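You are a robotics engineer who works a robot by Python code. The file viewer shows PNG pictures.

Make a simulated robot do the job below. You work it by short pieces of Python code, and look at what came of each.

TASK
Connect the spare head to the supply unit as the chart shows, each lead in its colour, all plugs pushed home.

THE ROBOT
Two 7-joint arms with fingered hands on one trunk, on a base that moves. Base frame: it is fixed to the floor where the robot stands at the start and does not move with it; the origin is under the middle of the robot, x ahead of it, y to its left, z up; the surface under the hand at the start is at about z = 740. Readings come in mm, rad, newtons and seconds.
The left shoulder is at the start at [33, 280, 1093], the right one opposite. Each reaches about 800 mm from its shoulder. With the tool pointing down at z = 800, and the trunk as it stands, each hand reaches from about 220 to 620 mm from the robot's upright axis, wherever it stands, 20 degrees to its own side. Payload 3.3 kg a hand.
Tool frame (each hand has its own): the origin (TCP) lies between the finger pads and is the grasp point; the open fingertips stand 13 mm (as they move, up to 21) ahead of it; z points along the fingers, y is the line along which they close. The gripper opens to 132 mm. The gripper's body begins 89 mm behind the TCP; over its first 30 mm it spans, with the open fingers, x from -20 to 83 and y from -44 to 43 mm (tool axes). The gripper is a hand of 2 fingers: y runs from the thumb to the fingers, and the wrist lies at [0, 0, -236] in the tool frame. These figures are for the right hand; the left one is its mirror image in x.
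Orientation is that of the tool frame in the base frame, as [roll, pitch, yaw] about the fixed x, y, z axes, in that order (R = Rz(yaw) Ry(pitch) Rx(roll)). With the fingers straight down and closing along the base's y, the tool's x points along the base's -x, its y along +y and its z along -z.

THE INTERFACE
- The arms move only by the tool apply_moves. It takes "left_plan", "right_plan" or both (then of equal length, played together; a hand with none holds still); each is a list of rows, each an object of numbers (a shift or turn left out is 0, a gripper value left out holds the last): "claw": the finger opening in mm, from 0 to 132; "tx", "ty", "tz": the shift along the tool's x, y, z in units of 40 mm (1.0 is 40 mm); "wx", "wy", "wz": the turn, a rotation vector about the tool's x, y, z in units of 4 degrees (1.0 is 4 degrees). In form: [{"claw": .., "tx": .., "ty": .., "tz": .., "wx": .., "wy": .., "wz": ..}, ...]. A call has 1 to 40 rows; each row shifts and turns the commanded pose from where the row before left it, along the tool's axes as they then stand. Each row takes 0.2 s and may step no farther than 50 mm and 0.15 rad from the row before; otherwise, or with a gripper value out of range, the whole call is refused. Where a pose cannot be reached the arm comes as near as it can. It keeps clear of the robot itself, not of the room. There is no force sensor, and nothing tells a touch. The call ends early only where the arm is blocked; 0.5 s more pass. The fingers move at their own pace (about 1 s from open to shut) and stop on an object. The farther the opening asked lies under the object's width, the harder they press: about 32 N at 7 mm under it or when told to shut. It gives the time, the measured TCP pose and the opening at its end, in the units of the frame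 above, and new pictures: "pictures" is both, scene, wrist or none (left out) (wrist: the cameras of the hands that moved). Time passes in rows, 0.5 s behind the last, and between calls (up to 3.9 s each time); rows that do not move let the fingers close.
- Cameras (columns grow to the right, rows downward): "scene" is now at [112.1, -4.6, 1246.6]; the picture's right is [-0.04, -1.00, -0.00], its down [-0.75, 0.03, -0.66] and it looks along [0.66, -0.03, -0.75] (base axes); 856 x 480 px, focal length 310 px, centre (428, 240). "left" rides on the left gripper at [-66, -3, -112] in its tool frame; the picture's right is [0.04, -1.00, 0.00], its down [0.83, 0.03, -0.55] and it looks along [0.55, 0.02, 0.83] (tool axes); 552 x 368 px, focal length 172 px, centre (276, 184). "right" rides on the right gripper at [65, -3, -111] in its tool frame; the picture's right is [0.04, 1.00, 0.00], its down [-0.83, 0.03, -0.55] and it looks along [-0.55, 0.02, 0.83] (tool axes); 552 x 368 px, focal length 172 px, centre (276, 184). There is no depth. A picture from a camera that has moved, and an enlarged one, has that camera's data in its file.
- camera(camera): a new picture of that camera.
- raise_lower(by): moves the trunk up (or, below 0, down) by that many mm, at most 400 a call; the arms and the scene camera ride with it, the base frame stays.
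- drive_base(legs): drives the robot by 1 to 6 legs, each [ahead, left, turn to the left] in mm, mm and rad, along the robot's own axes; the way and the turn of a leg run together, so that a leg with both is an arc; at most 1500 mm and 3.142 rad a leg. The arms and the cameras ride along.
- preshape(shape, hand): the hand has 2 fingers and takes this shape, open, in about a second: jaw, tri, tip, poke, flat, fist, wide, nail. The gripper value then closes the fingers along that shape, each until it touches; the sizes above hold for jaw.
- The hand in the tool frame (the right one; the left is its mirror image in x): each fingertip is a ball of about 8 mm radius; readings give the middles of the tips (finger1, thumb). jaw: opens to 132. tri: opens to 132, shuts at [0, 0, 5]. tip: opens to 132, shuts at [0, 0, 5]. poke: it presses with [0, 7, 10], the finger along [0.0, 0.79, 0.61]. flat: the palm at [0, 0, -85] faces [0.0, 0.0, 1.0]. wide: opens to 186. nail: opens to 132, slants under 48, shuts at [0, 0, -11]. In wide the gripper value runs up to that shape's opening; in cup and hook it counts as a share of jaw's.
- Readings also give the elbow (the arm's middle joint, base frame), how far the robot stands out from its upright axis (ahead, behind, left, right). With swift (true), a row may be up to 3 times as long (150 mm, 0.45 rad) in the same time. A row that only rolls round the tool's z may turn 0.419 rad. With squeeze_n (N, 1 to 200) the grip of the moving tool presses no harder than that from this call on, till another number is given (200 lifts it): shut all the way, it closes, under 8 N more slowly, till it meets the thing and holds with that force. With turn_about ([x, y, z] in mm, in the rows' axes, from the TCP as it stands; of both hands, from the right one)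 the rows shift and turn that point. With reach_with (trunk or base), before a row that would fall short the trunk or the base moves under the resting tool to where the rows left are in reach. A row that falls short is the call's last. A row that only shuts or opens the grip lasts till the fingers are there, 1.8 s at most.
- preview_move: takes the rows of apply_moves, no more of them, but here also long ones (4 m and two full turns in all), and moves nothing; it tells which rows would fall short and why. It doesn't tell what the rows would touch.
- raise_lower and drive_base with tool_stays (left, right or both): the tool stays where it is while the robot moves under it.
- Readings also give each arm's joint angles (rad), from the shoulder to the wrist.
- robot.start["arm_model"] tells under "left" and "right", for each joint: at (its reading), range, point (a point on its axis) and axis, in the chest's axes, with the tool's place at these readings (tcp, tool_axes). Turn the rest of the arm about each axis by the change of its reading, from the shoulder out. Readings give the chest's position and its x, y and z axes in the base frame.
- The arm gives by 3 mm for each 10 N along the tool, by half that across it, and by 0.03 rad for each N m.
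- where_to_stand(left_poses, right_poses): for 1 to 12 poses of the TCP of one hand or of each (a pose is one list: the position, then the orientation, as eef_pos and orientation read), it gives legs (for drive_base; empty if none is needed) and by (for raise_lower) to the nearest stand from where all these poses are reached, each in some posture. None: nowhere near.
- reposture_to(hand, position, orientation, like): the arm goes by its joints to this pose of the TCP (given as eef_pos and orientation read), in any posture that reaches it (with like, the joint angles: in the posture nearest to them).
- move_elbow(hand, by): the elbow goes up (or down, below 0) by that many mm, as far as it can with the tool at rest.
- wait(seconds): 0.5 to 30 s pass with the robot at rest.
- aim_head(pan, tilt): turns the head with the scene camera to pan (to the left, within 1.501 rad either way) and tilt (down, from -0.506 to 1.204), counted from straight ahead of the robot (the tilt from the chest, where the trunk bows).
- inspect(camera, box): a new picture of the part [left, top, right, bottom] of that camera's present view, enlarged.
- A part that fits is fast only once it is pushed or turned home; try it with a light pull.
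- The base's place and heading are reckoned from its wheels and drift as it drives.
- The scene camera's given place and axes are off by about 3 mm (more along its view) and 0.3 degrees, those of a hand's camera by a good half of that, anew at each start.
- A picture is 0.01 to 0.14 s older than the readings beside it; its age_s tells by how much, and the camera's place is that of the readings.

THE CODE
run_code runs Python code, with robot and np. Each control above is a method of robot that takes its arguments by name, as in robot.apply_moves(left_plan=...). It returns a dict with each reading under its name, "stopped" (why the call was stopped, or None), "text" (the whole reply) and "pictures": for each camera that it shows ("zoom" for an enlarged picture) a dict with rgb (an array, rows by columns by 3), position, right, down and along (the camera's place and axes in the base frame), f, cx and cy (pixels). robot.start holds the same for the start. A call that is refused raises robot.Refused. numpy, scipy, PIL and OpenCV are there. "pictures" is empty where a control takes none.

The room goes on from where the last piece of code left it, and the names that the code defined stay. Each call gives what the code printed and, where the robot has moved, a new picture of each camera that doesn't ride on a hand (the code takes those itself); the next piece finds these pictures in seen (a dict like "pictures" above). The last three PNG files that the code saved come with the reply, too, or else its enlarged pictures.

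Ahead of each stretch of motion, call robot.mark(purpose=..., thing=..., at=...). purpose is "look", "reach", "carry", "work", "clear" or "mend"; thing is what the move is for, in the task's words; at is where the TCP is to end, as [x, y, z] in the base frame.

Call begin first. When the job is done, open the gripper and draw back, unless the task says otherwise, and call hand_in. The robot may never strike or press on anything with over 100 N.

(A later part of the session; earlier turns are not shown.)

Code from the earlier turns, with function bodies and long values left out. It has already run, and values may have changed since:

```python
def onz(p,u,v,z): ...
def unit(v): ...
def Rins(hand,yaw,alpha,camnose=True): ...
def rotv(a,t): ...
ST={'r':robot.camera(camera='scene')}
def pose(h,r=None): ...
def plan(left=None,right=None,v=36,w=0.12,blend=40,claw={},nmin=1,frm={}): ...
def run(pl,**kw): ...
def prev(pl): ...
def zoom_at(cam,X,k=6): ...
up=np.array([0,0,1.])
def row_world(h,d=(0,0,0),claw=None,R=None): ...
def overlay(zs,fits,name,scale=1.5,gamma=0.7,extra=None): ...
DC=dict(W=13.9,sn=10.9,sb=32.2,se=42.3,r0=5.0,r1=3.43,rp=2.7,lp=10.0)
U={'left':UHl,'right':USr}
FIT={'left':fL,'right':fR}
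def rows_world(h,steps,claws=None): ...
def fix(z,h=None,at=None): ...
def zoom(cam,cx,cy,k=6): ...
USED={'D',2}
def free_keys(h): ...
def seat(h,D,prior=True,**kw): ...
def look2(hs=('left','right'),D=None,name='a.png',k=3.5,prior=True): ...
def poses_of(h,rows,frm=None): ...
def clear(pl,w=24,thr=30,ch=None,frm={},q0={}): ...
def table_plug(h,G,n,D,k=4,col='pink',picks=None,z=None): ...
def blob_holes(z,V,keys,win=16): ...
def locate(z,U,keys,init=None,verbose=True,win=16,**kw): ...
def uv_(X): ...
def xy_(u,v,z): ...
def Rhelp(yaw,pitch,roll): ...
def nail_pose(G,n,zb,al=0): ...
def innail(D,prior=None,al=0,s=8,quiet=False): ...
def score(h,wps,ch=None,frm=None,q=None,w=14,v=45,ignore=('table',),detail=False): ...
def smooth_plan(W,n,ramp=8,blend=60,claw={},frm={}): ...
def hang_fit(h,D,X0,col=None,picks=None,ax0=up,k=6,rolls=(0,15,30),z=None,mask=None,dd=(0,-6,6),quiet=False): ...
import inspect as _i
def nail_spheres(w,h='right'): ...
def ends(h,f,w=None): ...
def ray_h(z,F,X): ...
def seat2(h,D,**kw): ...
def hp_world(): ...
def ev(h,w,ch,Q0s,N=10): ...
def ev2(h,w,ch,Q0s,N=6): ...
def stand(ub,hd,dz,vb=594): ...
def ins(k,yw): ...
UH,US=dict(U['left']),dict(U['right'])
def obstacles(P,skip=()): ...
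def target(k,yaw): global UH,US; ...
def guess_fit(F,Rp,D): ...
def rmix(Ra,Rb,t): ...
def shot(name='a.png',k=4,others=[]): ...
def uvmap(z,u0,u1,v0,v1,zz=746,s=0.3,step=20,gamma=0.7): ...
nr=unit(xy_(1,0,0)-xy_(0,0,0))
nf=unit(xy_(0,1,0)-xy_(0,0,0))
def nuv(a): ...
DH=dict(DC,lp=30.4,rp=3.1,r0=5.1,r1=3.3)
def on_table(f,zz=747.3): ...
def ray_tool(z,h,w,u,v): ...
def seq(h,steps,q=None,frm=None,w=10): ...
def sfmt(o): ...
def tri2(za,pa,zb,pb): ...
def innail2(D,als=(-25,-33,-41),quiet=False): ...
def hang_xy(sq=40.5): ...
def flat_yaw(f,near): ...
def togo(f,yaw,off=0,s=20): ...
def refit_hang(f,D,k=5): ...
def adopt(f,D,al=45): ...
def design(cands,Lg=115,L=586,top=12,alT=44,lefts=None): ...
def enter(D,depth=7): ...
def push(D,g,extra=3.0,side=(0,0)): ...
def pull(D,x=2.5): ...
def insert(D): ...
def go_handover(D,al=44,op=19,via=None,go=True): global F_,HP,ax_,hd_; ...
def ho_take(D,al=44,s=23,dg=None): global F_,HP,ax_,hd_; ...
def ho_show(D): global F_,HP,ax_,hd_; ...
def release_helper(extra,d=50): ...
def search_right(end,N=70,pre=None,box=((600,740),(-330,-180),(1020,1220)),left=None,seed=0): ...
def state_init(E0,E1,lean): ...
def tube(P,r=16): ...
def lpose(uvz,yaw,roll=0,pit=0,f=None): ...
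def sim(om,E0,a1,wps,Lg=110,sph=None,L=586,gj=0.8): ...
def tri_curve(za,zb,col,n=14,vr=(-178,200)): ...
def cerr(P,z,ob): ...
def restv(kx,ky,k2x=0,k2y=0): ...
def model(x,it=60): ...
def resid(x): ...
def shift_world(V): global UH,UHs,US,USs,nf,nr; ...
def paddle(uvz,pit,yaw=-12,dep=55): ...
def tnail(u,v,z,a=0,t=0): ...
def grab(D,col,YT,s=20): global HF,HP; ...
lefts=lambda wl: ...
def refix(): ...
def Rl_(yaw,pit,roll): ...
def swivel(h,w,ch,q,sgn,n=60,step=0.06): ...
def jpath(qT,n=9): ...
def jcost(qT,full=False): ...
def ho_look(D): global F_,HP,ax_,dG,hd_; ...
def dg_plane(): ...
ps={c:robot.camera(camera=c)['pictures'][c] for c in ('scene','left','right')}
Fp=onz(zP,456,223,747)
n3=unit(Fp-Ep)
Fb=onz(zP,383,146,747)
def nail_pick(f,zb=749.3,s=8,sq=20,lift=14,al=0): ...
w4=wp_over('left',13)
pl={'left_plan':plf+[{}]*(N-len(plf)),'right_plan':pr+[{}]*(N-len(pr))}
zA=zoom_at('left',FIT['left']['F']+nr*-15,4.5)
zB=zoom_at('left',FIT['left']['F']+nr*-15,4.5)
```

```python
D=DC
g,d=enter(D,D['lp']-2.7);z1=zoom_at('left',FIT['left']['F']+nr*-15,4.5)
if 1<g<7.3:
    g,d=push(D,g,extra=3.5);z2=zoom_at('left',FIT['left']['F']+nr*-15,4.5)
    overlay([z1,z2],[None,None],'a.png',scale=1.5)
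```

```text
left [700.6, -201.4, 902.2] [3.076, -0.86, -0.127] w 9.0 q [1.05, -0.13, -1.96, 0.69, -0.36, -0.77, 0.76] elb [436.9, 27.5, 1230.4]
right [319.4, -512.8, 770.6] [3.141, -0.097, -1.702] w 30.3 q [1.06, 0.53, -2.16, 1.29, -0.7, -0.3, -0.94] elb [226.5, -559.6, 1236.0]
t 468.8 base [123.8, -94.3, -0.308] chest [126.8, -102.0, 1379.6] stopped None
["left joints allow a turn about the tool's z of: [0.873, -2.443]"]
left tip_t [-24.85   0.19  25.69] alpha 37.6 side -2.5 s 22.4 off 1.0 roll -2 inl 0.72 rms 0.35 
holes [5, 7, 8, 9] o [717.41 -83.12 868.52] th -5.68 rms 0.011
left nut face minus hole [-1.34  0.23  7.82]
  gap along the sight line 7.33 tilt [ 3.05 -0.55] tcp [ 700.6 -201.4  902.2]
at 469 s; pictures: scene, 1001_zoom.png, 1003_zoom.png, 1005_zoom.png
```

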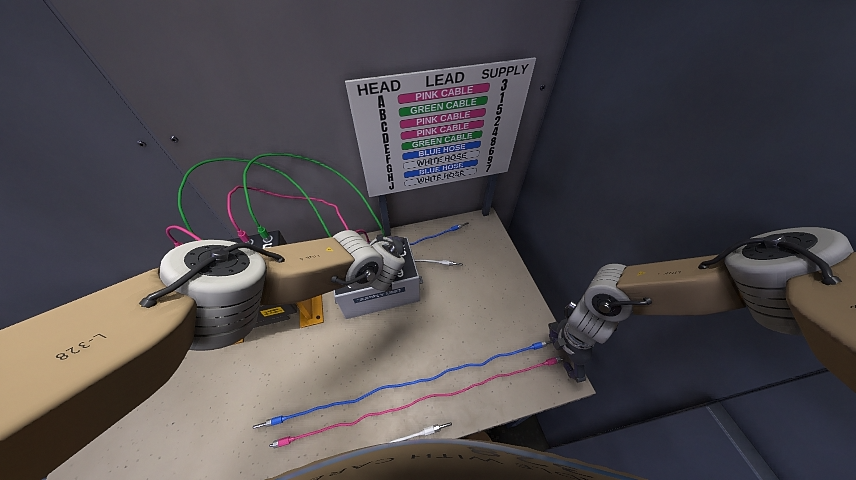

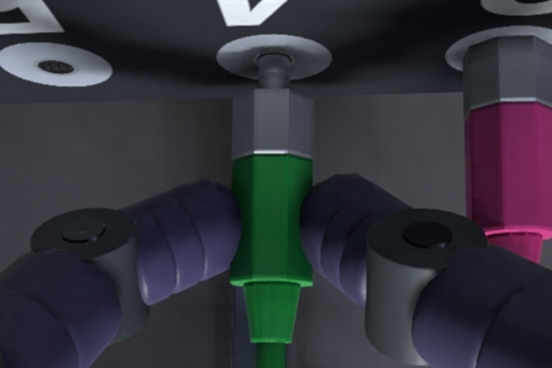

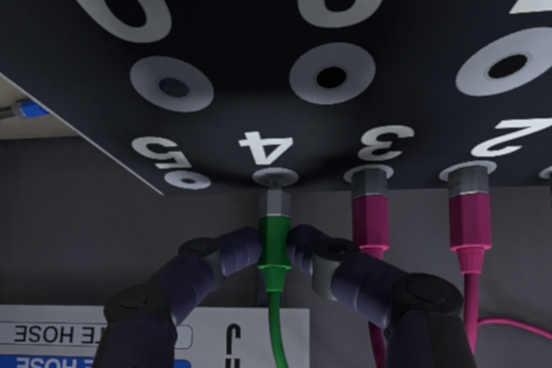

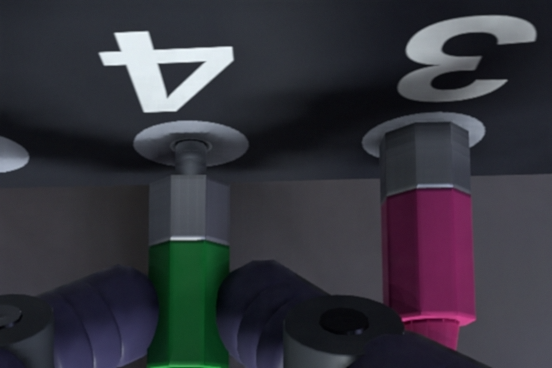

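```python
g,d=push(D,g,extra=3.0);z2=zoom_at('left',FIT['left']['F']+nr*-15,4.5);ims=[z2]
if g<0.6:
    g,d=pull(D,2.5);ims.append(zoom_at('left',FIT['left']['F']+nr*-15,4.5))
overlay(ims,[None]*len(ims),'a.png',scale=1.5)
```

```text
left [701.9, -201.1, 895.2] [3.078, -0.866, -0.125] w 9.0 q [1.02, -0.16, -1.98, 0.6, -0.32, -0.73, 0.73] elb [427.8, 19.9, 1220.2]
right [319.4, -512.6, 770.6] [3.141, -0.097, -1.702] w 30.3 q [1.06, 0.53, -2.16, 1.29, -0.7, -0.3, -0.94] elb [226.5, -559.6, 1236.0]
t 469.8 base [123.8, -94.3, -0.308] chest [124.4, -102.3, 1380.2] stopped None
["left joints allow a turn about the tool's z of: [0.524, -2.094]"]
left tip_t [-24.92   0.05  25.02] alpha 36.4 side -2.6 s 22.0 off 1.1 roll -2 inl 0.54 rms 0.35 
holes [5, 7, 8] o [722.42 -88.98 869.92] th -10.70 rms 0.823
left nut face minus hole [ 5.33  5.1  -0.19]
  gap along the sight line 1.27 tilt [ 3.79 -0.87] tcp [ 701.9 -201.1  895.2]
  preload 5.5
at 470 s; pictures: scene, a.png
```

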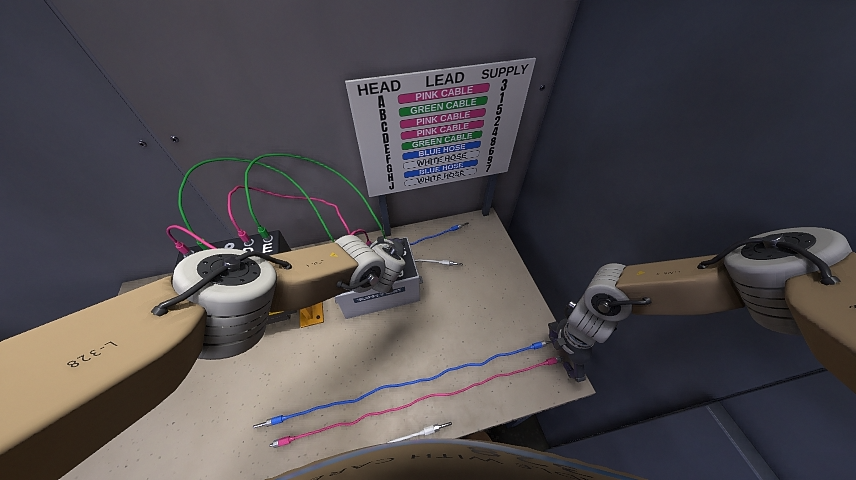

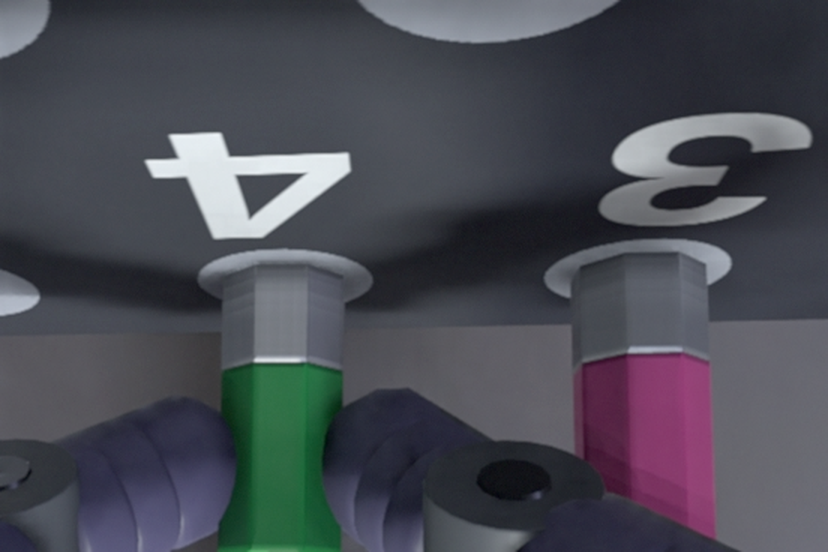

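```python
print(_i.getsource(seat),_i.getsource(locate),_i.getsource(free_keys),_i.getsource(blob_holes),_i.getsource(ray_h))
U['left']=dict(o=np.array([718.6,-82.6,869.6]),th=np.radians(-5.6),P=40.49)
g,d=pull(D,2.3);z3=zoom_at('left',FIT['left']['F']+nr*-15,4.5);overlay([z2,z3],[None]*2,'a.png',scale=1.5)
```

```text
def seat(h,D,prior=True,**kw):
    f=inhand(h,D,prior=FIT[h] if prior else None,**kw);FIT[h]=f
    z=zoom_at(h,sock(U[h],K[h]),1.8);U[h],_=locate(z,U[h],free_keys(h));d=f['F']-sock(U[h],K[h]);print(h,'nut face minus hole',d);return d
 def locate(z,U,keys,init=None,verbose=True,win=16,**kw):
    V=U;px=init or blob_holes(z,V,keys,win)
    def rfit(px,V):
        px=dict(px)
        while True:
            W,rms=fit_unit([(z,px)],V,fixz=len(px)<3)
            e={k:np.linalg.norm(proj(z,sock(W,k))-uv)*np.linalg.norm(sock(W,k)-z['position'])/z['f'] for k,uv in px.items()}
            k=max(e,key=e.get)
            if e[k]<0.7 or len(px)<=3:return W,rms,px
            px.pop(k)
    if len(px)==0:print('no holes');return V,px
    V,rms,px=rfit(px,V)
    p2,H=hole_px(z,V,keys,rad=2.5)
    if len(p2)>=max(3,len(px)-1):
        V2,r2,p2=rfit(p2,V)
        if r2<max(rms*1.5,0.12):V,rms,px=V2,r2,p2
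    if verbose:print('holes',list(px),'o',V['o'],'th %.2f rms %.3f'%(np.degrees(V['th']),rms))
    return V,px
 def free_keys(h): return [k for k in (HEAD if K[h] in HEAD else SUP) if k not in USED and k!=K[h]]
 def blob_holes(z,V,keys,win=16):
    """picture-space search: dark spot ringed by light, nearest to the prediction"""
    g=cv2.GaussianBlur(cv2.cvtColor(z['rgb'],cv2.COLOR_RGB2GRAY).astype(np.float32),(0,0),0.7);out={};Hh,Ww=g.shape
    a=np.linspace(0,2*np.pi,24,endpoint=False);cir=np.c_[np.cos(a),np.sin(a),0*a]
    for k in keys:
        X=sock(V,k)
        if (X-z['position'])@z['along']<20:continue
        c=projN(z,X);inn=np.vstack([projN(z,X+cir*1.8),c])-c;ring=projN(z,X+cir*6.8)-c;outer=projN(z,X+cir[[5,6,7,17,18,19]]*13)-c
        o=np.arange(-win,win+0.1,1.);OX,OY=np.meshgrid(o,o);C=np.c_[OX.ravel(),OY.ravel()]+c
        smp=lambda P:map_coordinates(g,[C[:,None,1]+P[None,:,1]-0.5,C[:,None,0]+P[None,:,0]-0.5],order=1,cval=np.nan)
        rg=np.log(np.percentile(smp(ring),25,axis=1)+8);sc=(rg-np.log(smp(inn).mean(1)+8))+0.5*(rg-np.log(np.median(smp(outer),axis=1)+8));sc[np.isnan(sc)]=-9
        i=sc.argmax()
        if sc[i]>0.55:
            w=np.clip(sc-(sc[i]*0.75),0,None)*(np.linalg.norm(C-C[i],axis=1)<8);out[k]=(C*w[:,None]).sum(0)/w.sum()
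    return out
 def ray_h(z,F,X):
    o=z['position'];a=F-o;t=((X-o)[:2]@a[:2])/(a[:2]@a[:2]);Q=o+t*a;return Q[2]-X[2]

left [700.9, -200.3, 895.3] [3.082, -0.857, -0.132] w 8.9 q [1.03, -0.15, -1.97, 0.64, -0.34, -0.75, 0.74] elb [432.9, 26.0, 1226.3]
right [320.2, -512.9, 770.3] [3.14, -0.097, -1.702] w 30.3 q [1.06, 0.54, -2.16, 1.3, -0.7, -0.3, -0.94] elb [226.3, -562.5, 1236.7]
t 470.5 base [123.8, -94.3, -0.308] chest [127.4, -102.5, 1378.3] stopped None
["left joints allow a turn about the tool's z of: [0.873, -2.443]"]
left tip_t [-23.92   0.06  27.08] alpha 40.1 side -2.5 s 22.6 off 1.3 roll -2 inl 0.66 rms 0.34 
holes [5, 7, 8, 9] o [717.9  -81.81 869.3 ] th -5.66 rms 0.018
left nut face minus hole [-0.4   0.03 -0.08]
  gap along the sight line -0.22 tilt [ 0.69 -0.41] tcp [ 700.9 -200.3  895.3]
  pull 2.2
at 471 s; pictures: scene, a.png
```

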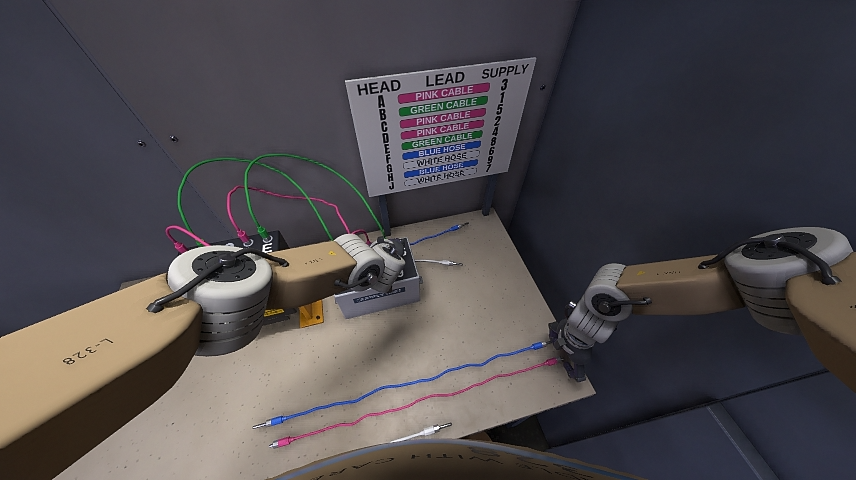

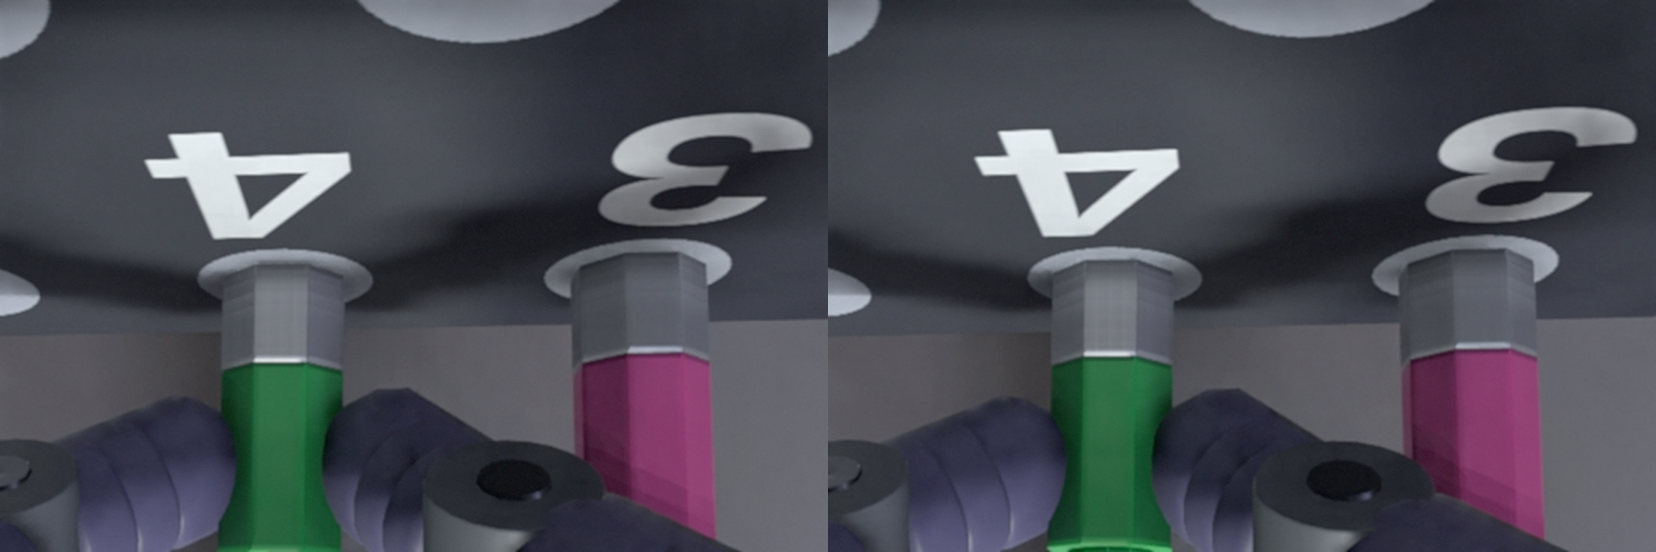

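```python
USED.add(4);UH0=dict(UH)
p,R=pose('left')
Wwait=(np.array([440,-62,815.]),Rins('left',-45,45))
Wstand=(xy_(-20,270,930),Rins('left',-40,45));print(Wstand[0],uv_(Wwait[0]))
wl=[(p+nf*22+up*14,R),(xy_(125,90,950),R),(xy_(95,200,960),rmix(R,Wstand[1],0.5)),Wstand]
pl=plan(left=wl,v=32,blend=36);pl['left_plan']=[{'claw':18},{}]+pl['left_plan'];pl['left_plan'][6]['claw']=30
clear(pl,w=18);prev(pl)
sc=ps['scene']
for nm,px in dict(pinkL_tip=(271,446),pinkL_end=(294,440),blueL_tip=(253,428),blueL_end=(286,419),whiteR_tip=(452,424),whiteR_end=(420,434),pinkmid=(420,400),bluemid=(400,385)).items():
    X=onz(seen['scene'],*px,746);print(nm,X.round(),uv_(X).round())
```

```text
[453.19 -35.7  930.  ] [  7.42 280.67 815.  ]
left margin 0.00 {'supply': (12.4, 1, 0), 'plug3': (-3.0, 1, 2), 'plug4': (-0.2, 0, 8)} end q [1.21, 0.03, -2.56, 2.12, -1.47, -1.58, 2.23] elb [ 479.   72. 1254.]
{'left_plan': 15} every row is in reach
left fingertips at the last pose, as now bent (base frame): [[449.0, -48.0, 926.0], [463.0, -30.0, 927.0]]
pinkL_tip [384. 156. 746.] [-204.  357.  746.]
pinkL_end [378. 109. 746.] [-158.  359.  746.]
blueL_tip [432. 191. 746.] [-243.  312.  746.]
blueL_end [424. 122. 746.] [-174.  313.  746.]
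whiteR_tip [ 286. -217.  746.] [176. 419. 746.]
whiteR_end [ 293. -145.  746.] [104. 419. 746.]
pinkmid [ 356. -168.  746.] [121. 355. 746.]
bluemid [ 402. -135.  746.] [ 83. 312. 746.]
at 471 s; pictures: scene
```

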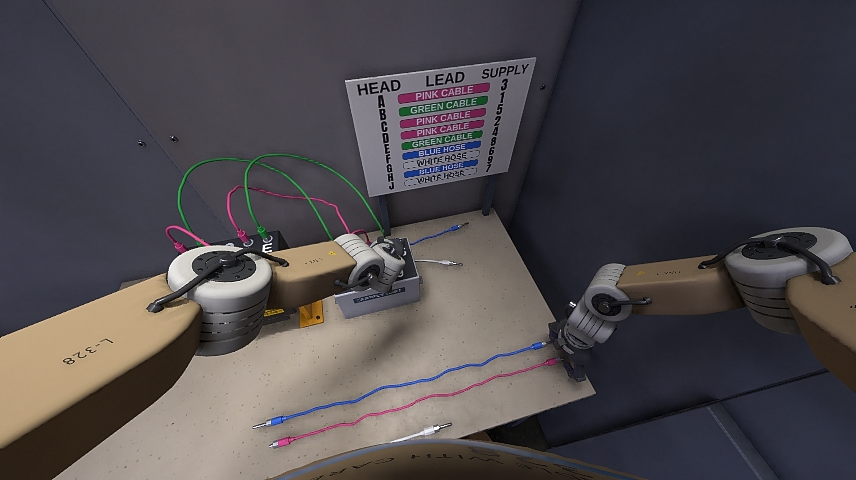

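```python
for (u,v,zz,yw,al) in [(-20,270,930,-40,45),(-20,260,850,-40,45),(-40,240,850,-45,45),(-20,230,860,-45,45),(-20,240,870,-45,55),(0,240,880,-45,55),(-30,230,900,-50,55),(7,281,815,-45,45),(20,200,880,-35,50)]:
    W=(xy_(u,v,zz),Rins('left',yw,al))
    wl=[(p+nf*22+up*14,R),(xy_(125,90,935),R),(xy_(95,180,925),rmix(R,W[1],0.5)),W]
    s=score('left',wl,frm=None,ignore=('table','plug3','plug4','supply'));s2=score('left',[Wwait],frm=W,q=s[3])
    print((u,v,zz,yw,al),np.round(s[0],2),int(s[1]),s[2],s[3].round(2),'|',np.round(s2[0],2),s2[3].round(2))
```

```text
(-20, 270, 930, -40, 45) -0.46 104 plug2 [ 1.21  0.02 -2.57  2.12 -1.46 -1.58  2.23] | -3.76 [ 1.3  -0.37 -2.57  1.91 -0.8  -1.41  2.31]
(-20, 260, 850, -40, 45) -0.61 107 plug2 [ 0.86  0.46 -2.57  1.75  1.02 -0.95 -0.37] | 0.0 [ 0.79  0.36 -2.57  1.58  0.92 -0.89 -0.27]
(-40, 240, 850, -45, 45) -0.09 108 plug2 [ 0.93  0.57 -2.57  1.75  0.87 -0.78 -0.31] | 0.0 [ 0.79  0.36 -2.57  1.58  0.92 -0.89 -0.27]
(-20, 230, 860, -45, 45) -0.08 103 plug2 [ 0.99  0.52 -2.57  1.77  0.8  -0.83 -0.24] | 0.0 [ 0.79  0.36 -2.57  1.58  0.92 -0.89 -0.27]
(-20, 240, 870, -45, 55) 0.01 103 plug2 [ 1.2   0.49 -2.56  1.92  0.3  -0.93  0.18] | 0.01 [ 0.78  0.36 -2.56  1.58  0.91 -0.88 -0.28]
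(0, 240, 880, -45, 55) 0.02 111 plug2 [ 1.26  0.41 -2.55  1.94  0.17 -0.97  0.33] | 0.01 [ 0.78  0.36 -2.55  1.58  0.91 -0.88 -0.28]
(-30, 230, 900, -50, 55) 0.03 99 head [ 1.3   0.61 -2.54  2.02  0.24 -0.84  0.08] | 0.02 [ 0.78  0.37 -2.54  1.58  0.91 -0.88 -0.29]
(7, 281, 815, -45, 45) 0.0 100 plug2 [ 0.79  0.36 -2.57  1.58  0.92 -0.89 -0.27] | 9 [ 0.79  0.36 -2.57  1.58  0.92 -0.89 -0.27]
(20, 200, 880, -35, 50) 0.0 104 plug2 [ 1.29  0.24 -2.56  1.81  0.02 -1.07  0.72] | 0.0 [ 0.79  0.36 -2.57  1.58  0.92 -0.89 -0.27]
at 471 s; pictures: none, as the robot has not moved
```

```python
Wstand=(xy_(-30,235,865),Rins('left',-47,50))
wl=[(p+nf*22+up*14,R),(xy_(125,90,935),R),(xy_(95,180,925),rmix(R,Wstand[1],0.5)),Wstand]
pl=plan(left=wl,v=32,blend=36);pl['left_plan']=[{'claw':18},{}]+pl['left_plan'];pl['left_plan'][6]['claw']=30
clear(pl,w=18); r=prev(pl); r=prev(plan(left=wl+[Wwait],v=32,blend=36)); print(r.keys())
```

```text
left margin 0.00 {'supply': (12.4, 1, 0), 'plug3': (-3.0, 1, 2), 'plug4': (-0.2, 0, 8)} end q [1.09, 0.57, -2.57, 1.86, 0.6, -0.83, -0.14] elb [ 477.  231. 1240.]
{'left_plan': 15} every row is in reach
left fingertips at the last pose, as now bent (base frame): [[483.0, -41.0, 861.0], [499.0, -24.0, 862.0]]
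{'left_plan': 15} every row is in reach
left fingertips at the last pose, as now bent (base frame): [[435.0, -74.0, 811.0], [451.0, -57.0, 812.0]]
dict_keys(['stopped', 'text', 'every row is in reach', 'left fingertips at the last pose, as now bent (base frame)', 'pictures'])
at 471 s; pictures: scene
```

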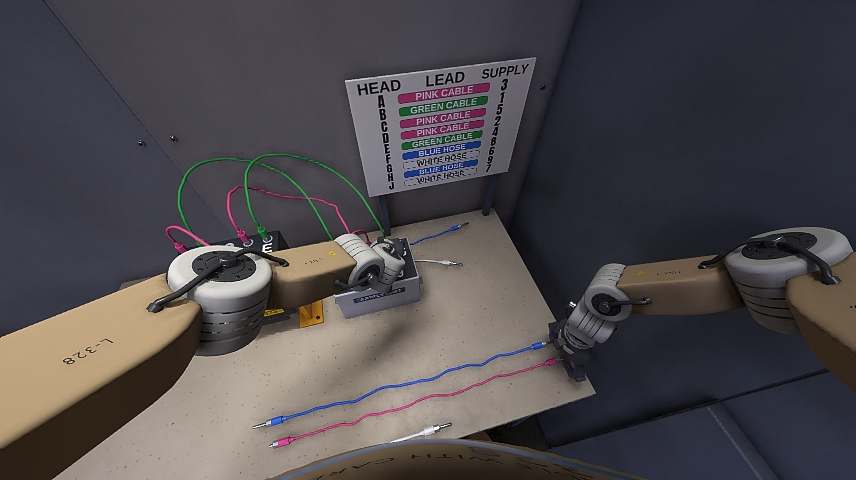

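```python
robot.mark(purpose='clear',thing='green cable plug in supply socket 4',at=Wstand[0].tolist())
run(pl)
f3=table_plug('right',Fp-19*n3,n3,DC,col='pink')
zs=zoom_at('scene',xy_(-50,30,960),2.2)
overlay([f3['z'],zs],[f3,None],'a.png',scale=1.1)
```

```text
left [488.4, -31.6, 864.5] [-3.136, -0.707, -0.818] w 29.8 q [1.08, 0.56, -2.56, 1.86, 0.63, -0.85, -0.16] elb [472.8, 231.1, 1238.0]
right [317.5, -512.9, 770.6] [3.141, -0.1, -1.702] w 30.3 q [1.06, 0.54, -2.16, 1.3, -0.7, -0.3, -0.94] elb [226.3, -562.5, 1236.7]
t 475.6 base [123.8, -94.3, -0.308] chest [126.8, -100.2, 1377.6] stopped None
["left joints allow a turn about the tool's z of: [2.793, -4.712]"]
right G [ 318.83 -499.64  747.2 ] n [-0.1 -1.   0. ] roll 0.9 inl 0.89 G-ball [  1.4   13.79 -18.12]
at 476 s; pictures: scene, a.png
```

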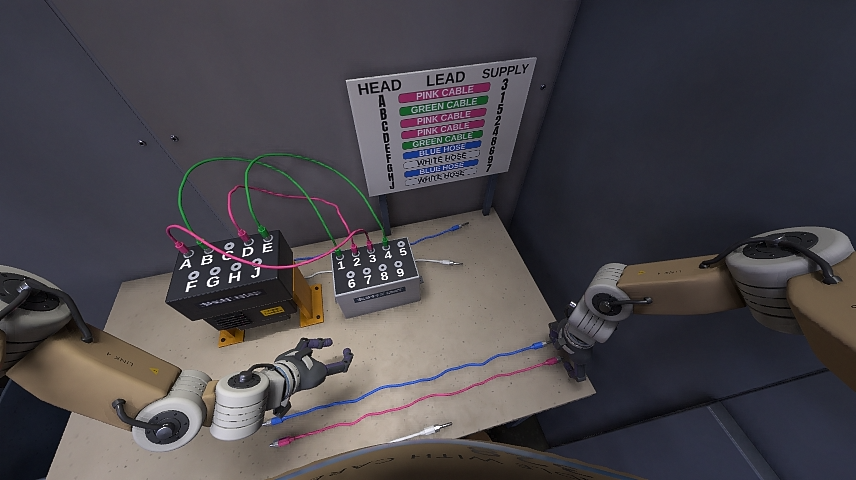

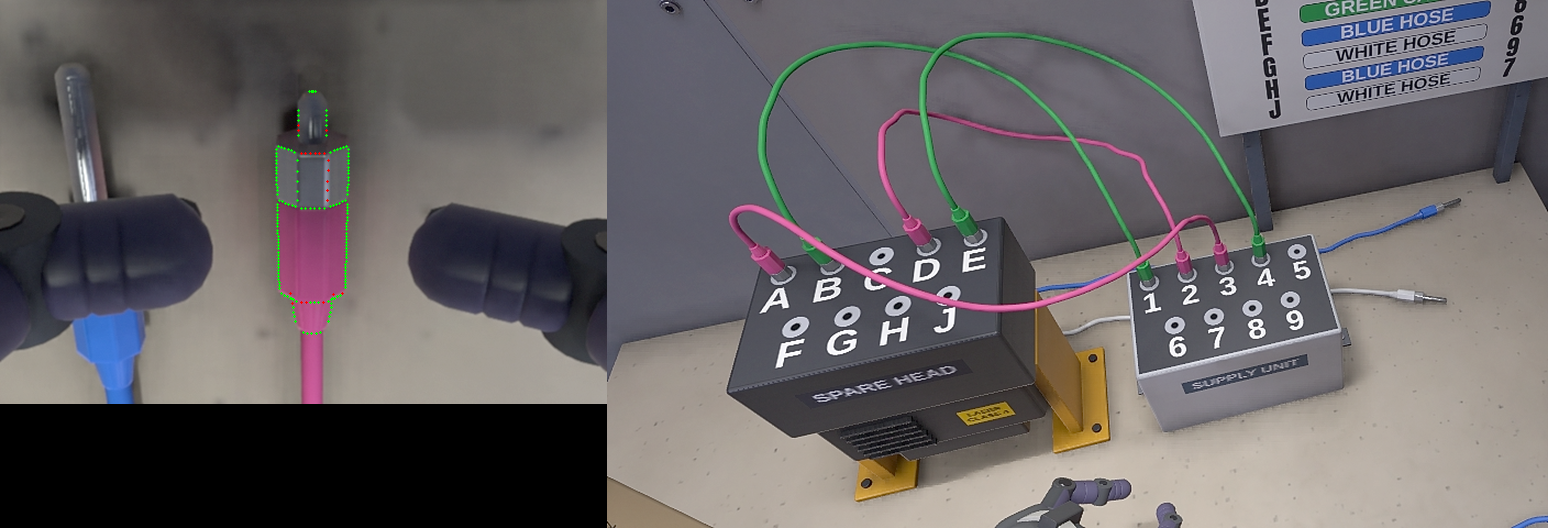

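```python
fb=table_plug('right',Fb-19*n3,n3,DH,col='blue',k=2.5)
print(fb['F'],f3['F'],(fb['F']-f3['F'])@np.cross(up,f3['n']),(fb['F']-f3['F'])@f3['n'],fb['n'])
def plug_d(X,f):
    D=f['D'];d=X-f['F'];s=d@f['ax'];r=np.linalg.norm(d-s[:,None]*f['ax'],axis=1)
    def cyl(s0,s1,R): return np.hypot(np.maximum(0,np.maximum(s0-s,s-s1)),np.maximum(r-R,0))
    return np.minimum(np.minimum(cyl(0,D['sb'],7.3),cyl(-D['lp'],0,D['rp'])),cyl(D['sb'],D['se']+30,4))
for w in (21,):
  for s_ in (8,7):
    for al in (6,0):
      for dy in (0,-5,-9):
        G=f3['F']+f3['ax']*s_;pp,RR=nail_pose(G,rotv(up,np.radians(dy))@f3['n'],749.3,al);S=nail_spheres(w)[:18];X=pp+S[:,:3]@RR.T
        print(w,s_,al,dy,(plug_d(X,fb)-S[:,3]).min().round(1))
overlay([fb['z']],[fb],'a.png')
```

```text
right G [ 365.16 -479.74  748.06] n [-0.4  -0.92  0.  ] roll -10.1 inl 0.29 G-ball [ 47.73  33.69 -17.26]
[ 357.64 -497.19  748.06] [ 316.98 -518.55  747.23] 38.39828376553019 -25.204043159416383 [-0.4  -0.92  0.  ]
21 8 6 0 -5.4
21 8 6 -5 -5.6
21 8 6 -9 -5.7
21 8 0 0 -5.4
21 8 0 -5 -5.6
21 8 0 -9 -5.7
21 7 6 0 -5.5
21 7 6 -5 -5.7
21 7 6 -9 -5.8
21 7 0 0 -5.5
21 7 0 -5 -5.7
21 7 0 -9 -5.8
at 476 s; pictures: a.png
```

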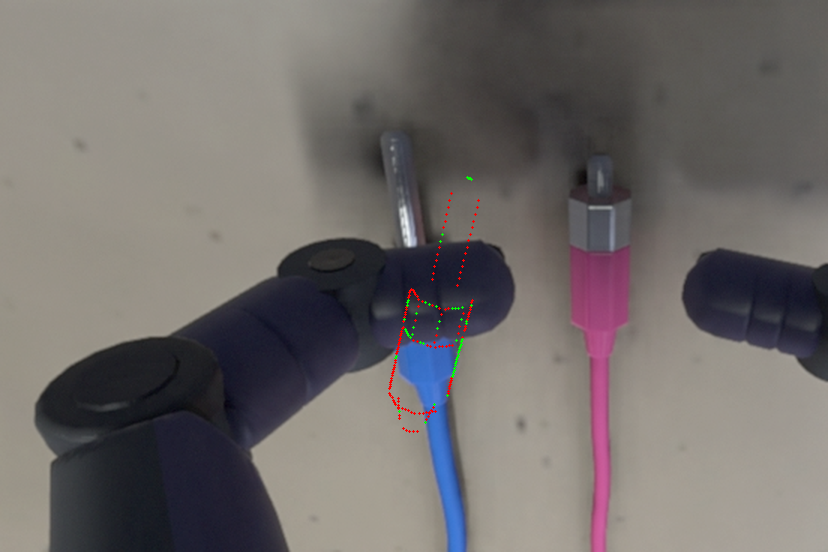

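```python
z=fb['z'];a=onz(z,394/1.5,131/1.5,747);b=onz(z,437/1.5,408/1.5,748.5);nb=unit((a-b)*[1,1,0]);print(a,b,np.linalg.norm(a-b))
fb=dict(F=a-nb*30.4,ax=-nb,D=DH,n=nb);print((fb['F']-f3['F'])@np.cross(up,f3['n']),(fb['F']-f3['F'])@f3['n'],nb)
for w in (21,):
  for s_ in (8,7):
    for al in (6,0):
      for dy in (0,-5,-9):
        G=f3['F']+f3['ax']*s_;pp,RR=nail_pose(G,rotv(up,np.radians(dy))@f3['n'],749.3,al);S=nail_spheres(w)[:18];X=pp+S[:,:3]@RR.T
        print(w,s_,al,dy,(plug_d(X,fb)-S[:,3]).min().round(1))
```

```text
[ 360.2  -536.82  747.  ] [ 366.31 -462.89  748.5 ] 74.20072635084394
44.34214943804567 -16.397101816566156 [-0.08 -1.   -0.  ]
21 8 6 0 -3.3
21 8 6 -5 -1.5
21 8 6 -9 0.6
21 8 0 0 -2.3
21 8 0 -5 -0.2
21 8 0 -9 1.2
21 7 6 0 -2.9
21 7 6 -5 -0.9
21 7 6 -9 0.6
21 7 0 0 -1.8
21 7 0 -5 0.5
21 7 0 -9 1.2
at 476 s; pictures: none, as the robot has not moved
```

```python
ff=dict(f3,n=rotv(up,np.radians(-5))@f3['n'])
G=ff['F']+ff['ax']*7.5
print(score('right',[nail_pose(G,ff['n'],760,5),nail_pose(G,ff['n'],749.3,5)],v=5)[:3])
robot.mark(purpose='reach',thing='plug of the last pink cable',at=nail_pose(G,ff['n'],749.3,5)[0].tolist())
pl=plan(right=[nail_pose(G,ff['n'],760.3,5),nail_pose(G,ff['n'],749.3,5)],v=9,w=0.06,blend=4,claw={'right':21});R_=nail_pose(G,ff['n'],749.3,5)[1]
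pl['right_plan']+=[{},{'claw':0},{},{},{}]+[row_world('right',(0,0,5.6),R=R_),row_world('right',(0,0,8.4),R=R_)]
run(pl,squeeze_n=20)
HP=innail(DC,al=5);overlay([HP['z'],zoom('right',276,184,1.6)],[HP,None],'a.png',scale=1.3)
```

```text
(np.float64(0.4086645894837271), np.float64(28.352737427621378), 'rwall')
left [488.1, -31.5, 864.6] [-3.136, -0.708, -0.818] w 29.8 q [1.08, 0.56, -2.56, 1.86, 0.63, -0.85, -0.16] elb [472.8, 231.1, 1238.0]
right [318.1, -512.2, 751.9] [3.138, -0.092, -1.755] w 9.4 q [1.0, 0.5, -2.14, 1.18, -0.67, -0.26, -0.94] elb [224.9, -551.4, 1221.3]
t 479.5 base [123.8, -94.3, -0.308] chest [126.8, -100.1, 1377.6] stopped None
["right joints allow a turn about the tool's z of: [6.283, -2.269]"]
helper F_t [  8.68   0.08 -11.82] alpha 2.2 side -3.0 s 8.6 off -1.1 roll 1 inl 0.79 [[0.4, 11.7, -12.0], [-0.3, -12.4, -13.0]]
at 480 s; pictures: scene, a.png
```

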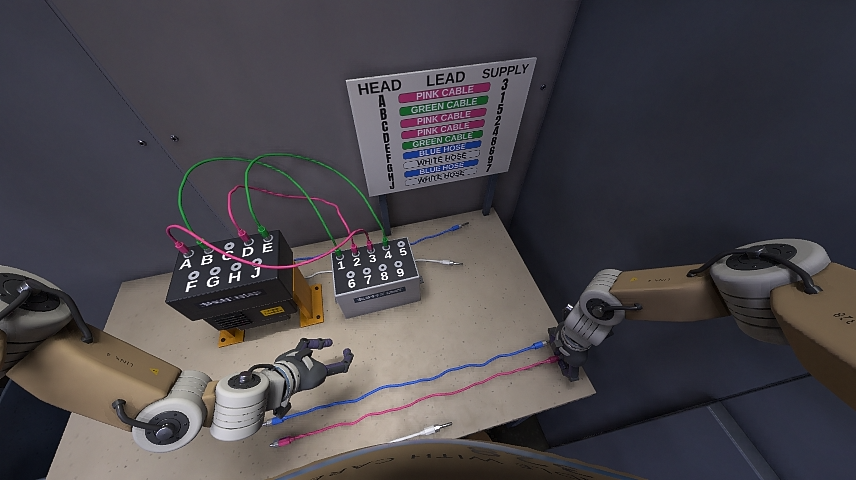

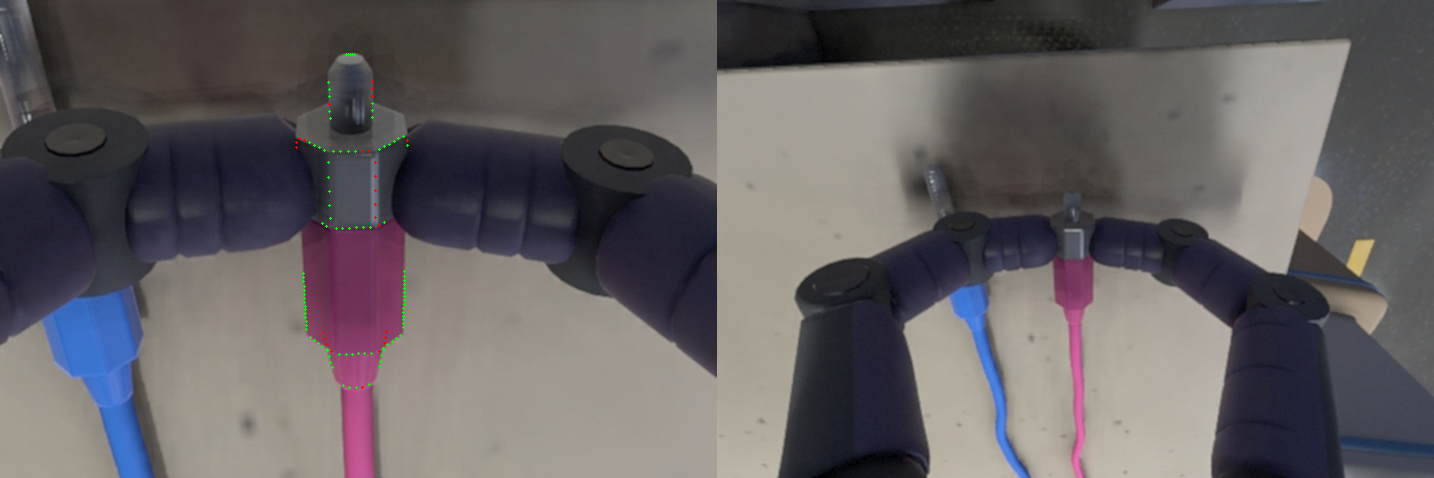

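```python
Whelp=(np.array([511,-193,1352.]),Rhelp(12,52,0));p0,R0=pose('right')
rg=np.random.default_rng(0);out=[]
def mk(x): return [(np.array([x[0],x[1],x[2]]),rmix(R0,Whelp[1],x[3])),(np.array([x[4],x[5],x[6]]),rmix(R0,Whelp[1],x[7])),Whelp]
lo=np.array([330,-470,820,0,420,-330,1050,0.3]);hi=np.array([420,-380,950,0.35,520,-200,1220,0.85])
for i in range(80):
    x=lo+(hi-lo)*rg.random(8) if i<40 else np.clip(out[0][2]+(hi-lo)*0.12*rg.normal(size=8),lo,hi)
    w=mk(x);s=score('right',w);P=np.array([p0]+[a[0] for a in w]);L=np.linalg.norm(np.diff(P,axis=0),axis=1).sum()
    out.append((min(s[1],45)+120*min(s[0],0.25)-0.1*L,s,x,w));out.sort(key=lambda o:-o[0])
print(out[0][1],out[0][2].round(2));wr=out[0][3]
```

```text
(np.float64(0.1262760989439231), np.float64(45.23410887107036), 'rwall', array([ 2.29,  0.05, -1.47,  1.74, -1.34,  0.09, -0.26])) [ 411.96 -392.1   869.56    0.14  429.11 -330.   1057.08    0.74]
at 480 s; pictures: none, as the robot has not moved
```

```python
pl=smooth_plan({'right':wr},34,ramp=8,blend=100)
lp_=plan(left=[Wwait],v=12,w=0.04)['left_plan'];pl['left_plan']=[{}]*(34-len(lp_))+lp_
clear(pl,w=12,thr=60);prev(pl)
e,Rr=ends('right',HP,Whelp);ax=Rr[:,2];phi=np.arccos(-ax[2]);hx=e+unit(ax*[1,1,0])*2*40.5*np.sin(phi/2);print(e,ax,hx,uv_(hx))
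print([uv_(w[0]).round().tolist() for w in poses_of('right',pl['right_plan'])][::3])
```

```text
right margin 0.13 {'table': (-1.1, 0, 0), 'rwall': (32.9, 0, 23)} end q [2.3, 0.05, -1.48, 1.74, -1.33, 0.1, -0.26] elb [ 269. -424. 1574.]
left margin 0.00 {} end q [0.79, 0.35, -2.56, 1.58, 0.91, -0.89, -0.27] elb [ 428.  189. 1165.]
{'right_plan': 34, 'left_plan': 34} every row is in reach
left fingertips at the last pose, as now bent (base frame): [[427.0, -79.0, 812.0], [460.0, -45.0, 813.0]]
right fingertips at the last pose, as now bent (base frame): [[494.0, -199.0, 1355.0], [512.0, -195.0, 1371.0]]
[ 494.09 -162.01 1361.14] [-0.27  0.96 -0.  ] [ 478.59 -106.95 1361.14] [  48.56  238.04 1361.14]
[[466.0, 359.0, 753.0], [449.0, 348.0, 769.0], [411.0, 324.0, 804.0], [360.0, 293.0, 859.0], [320.0, 275.0, 930.0], [291.0, 269.0, 1007.0], [261.0, 258.0, 1083.0], [226.0, 243.0, 1157.0], [191.0, 226.0, 1230.0], [158.0, 210.0, 1297.0], [138.0, 201.0, 1338.0], [131.0, 198.0, 1352.0]]
at 480 s; pictures: scene
```

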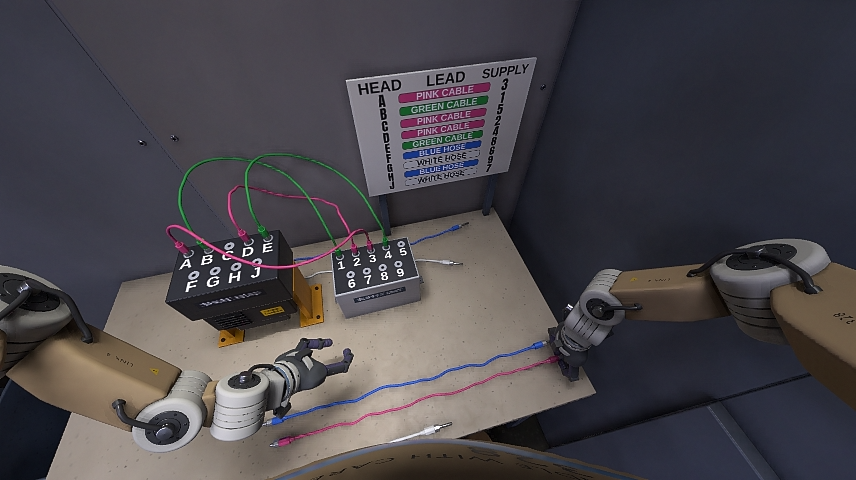

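```python
del pl['left_plan']
robot.mark(purpose='carry',thing='last pink cable, lifted so that its far plug hangs',at=Whelp[0].tolist())
run(pl)
HP=innail(DC,prior=HP);zs=zoom_at('scene',np.array([465,-85,765.]),4);zl=robot.camera(camera='left')['pictures']['left'];zl=zoom('left',276,184,1.0)
overlay([zs,zl,HP['z']],[None,None,HP],'a.png',scale=1.0);print(hang_xy())
```

```text
left [489.2, -28.2, 864.0] [-3.138, -0.708, -0.816] w 29.8 q [1.08, 0.56, -2.56, 1.86, 0.63, -0.85, -0.16] elb [471.8, 232.5, 1238.4]
right [508.9, -195.5, 1353.4] [-2.478, 0.001, -1.367] w 9.5 q [2.4, 0.06, -1.61, 1.79, -1.19, 0.16, -0.2] elb [251.7, -425.0, 1594.8]
t 487.3 base [123.8, -94.3, -0.308] chest [126.3, -99.2, 1379.4] stopped None
["right joints allow a turn about the tool's z of: [3.142, -2.967]"]
helper F_t [  9.14  -0.   -13.21] alpha -4.4 side -2.8 s 9.3 off -1.5 roll 1 inl 0.57 [[0.4, 11.7, -12.0], [-0.3, -12.4, -13.0]]
[ 483.88 -110.88 1360.  ]
at 491 s; pictures: scene, a.png
```

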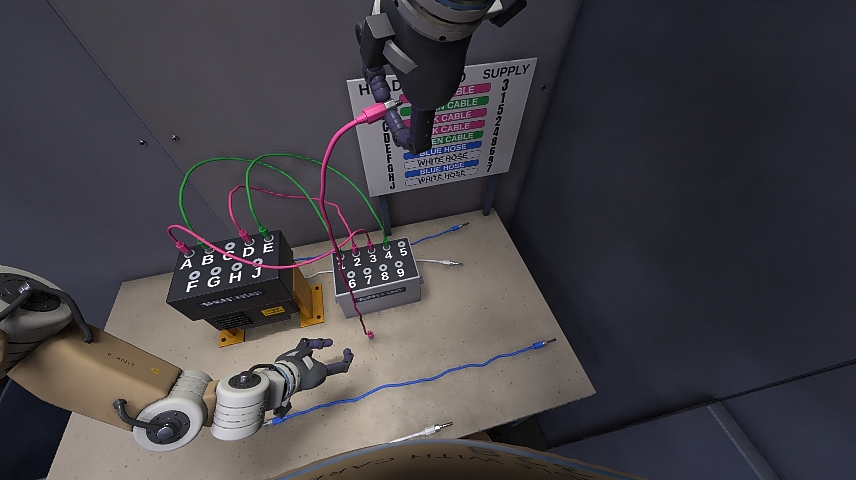

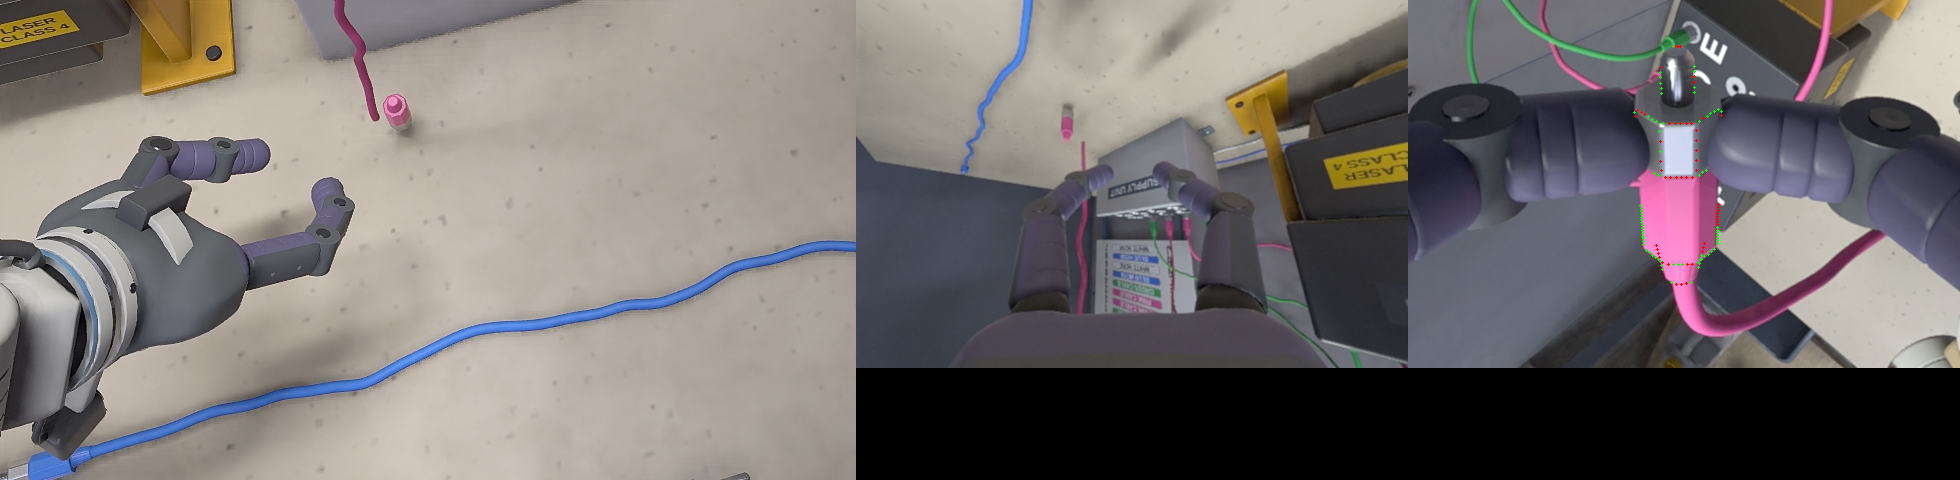

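```python
zz=[]
for i in range(4):
    r=robot.inspect(camera='left',box=[150,60,290,190]);z=fix(r['pictures']['zoom']);zz.append(z);print(r.get('time_s'),[k for k in r.keys()][:8])
overlay(zz,[None]*4,'a.png',scale=0.9)
```

```text
None ['stopped', 'text', '2.83 times; it has an f, cx and cy of its own', 'pictures']
None ['stopped', 'text', '2.83 times; it has an f, cx and cy of its own', 'pictures']
None ['stopped', 'text', '2.83 times; it has an f, cx and cy of its own', 'pictures']
None ['stopped', 'text', '2.83 times; it has an f, cx and cy of its own', 'pictures']
at 497 s; pictures: a.png
```

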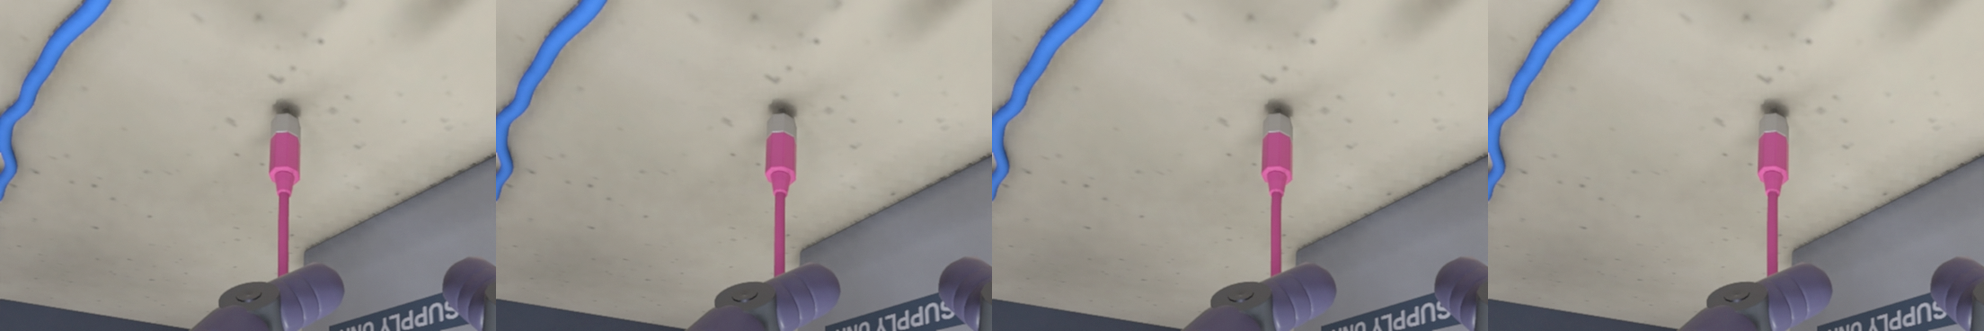

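```python
T=onz(zz[-1],287/0.9,107/0.9,741);print(T)
HF=hang_fit('left',DC,T+up*32,'pink',k=6);HP=innail2(DC,als=(-5,-12,-20));print(hang_xy())
zs=zoom_at('scene',T+up*25,6);overlay([HF['z'],HP['z'],zs],[HF,HP,None],'a.png',scale=1.0,extra=[None,None,[HF['tip'],HF['F']+HF['ax']*42]])
```

```text
[ 494.02 -111.21  741.  ]
blob depth 198.92459 guess 216.40274874268897
hang tip [ 495.54 -112.97  736.11] tilt [-0.21  3.  ] flat yaw mod 45: 44.0 inl 0.75 rms 0.24
helper F_t [  8.2    0.01 -12.99] alpha -13.3 side -1.6 s 8.4 off -0.0 roll 5 inl 0.65 [[0.4, 11.7, -12.0], [-0.3, -12.4, -13.0]]
[ 495.09 -112.42 1355.19]
at 503 s; pictures: a.png
```

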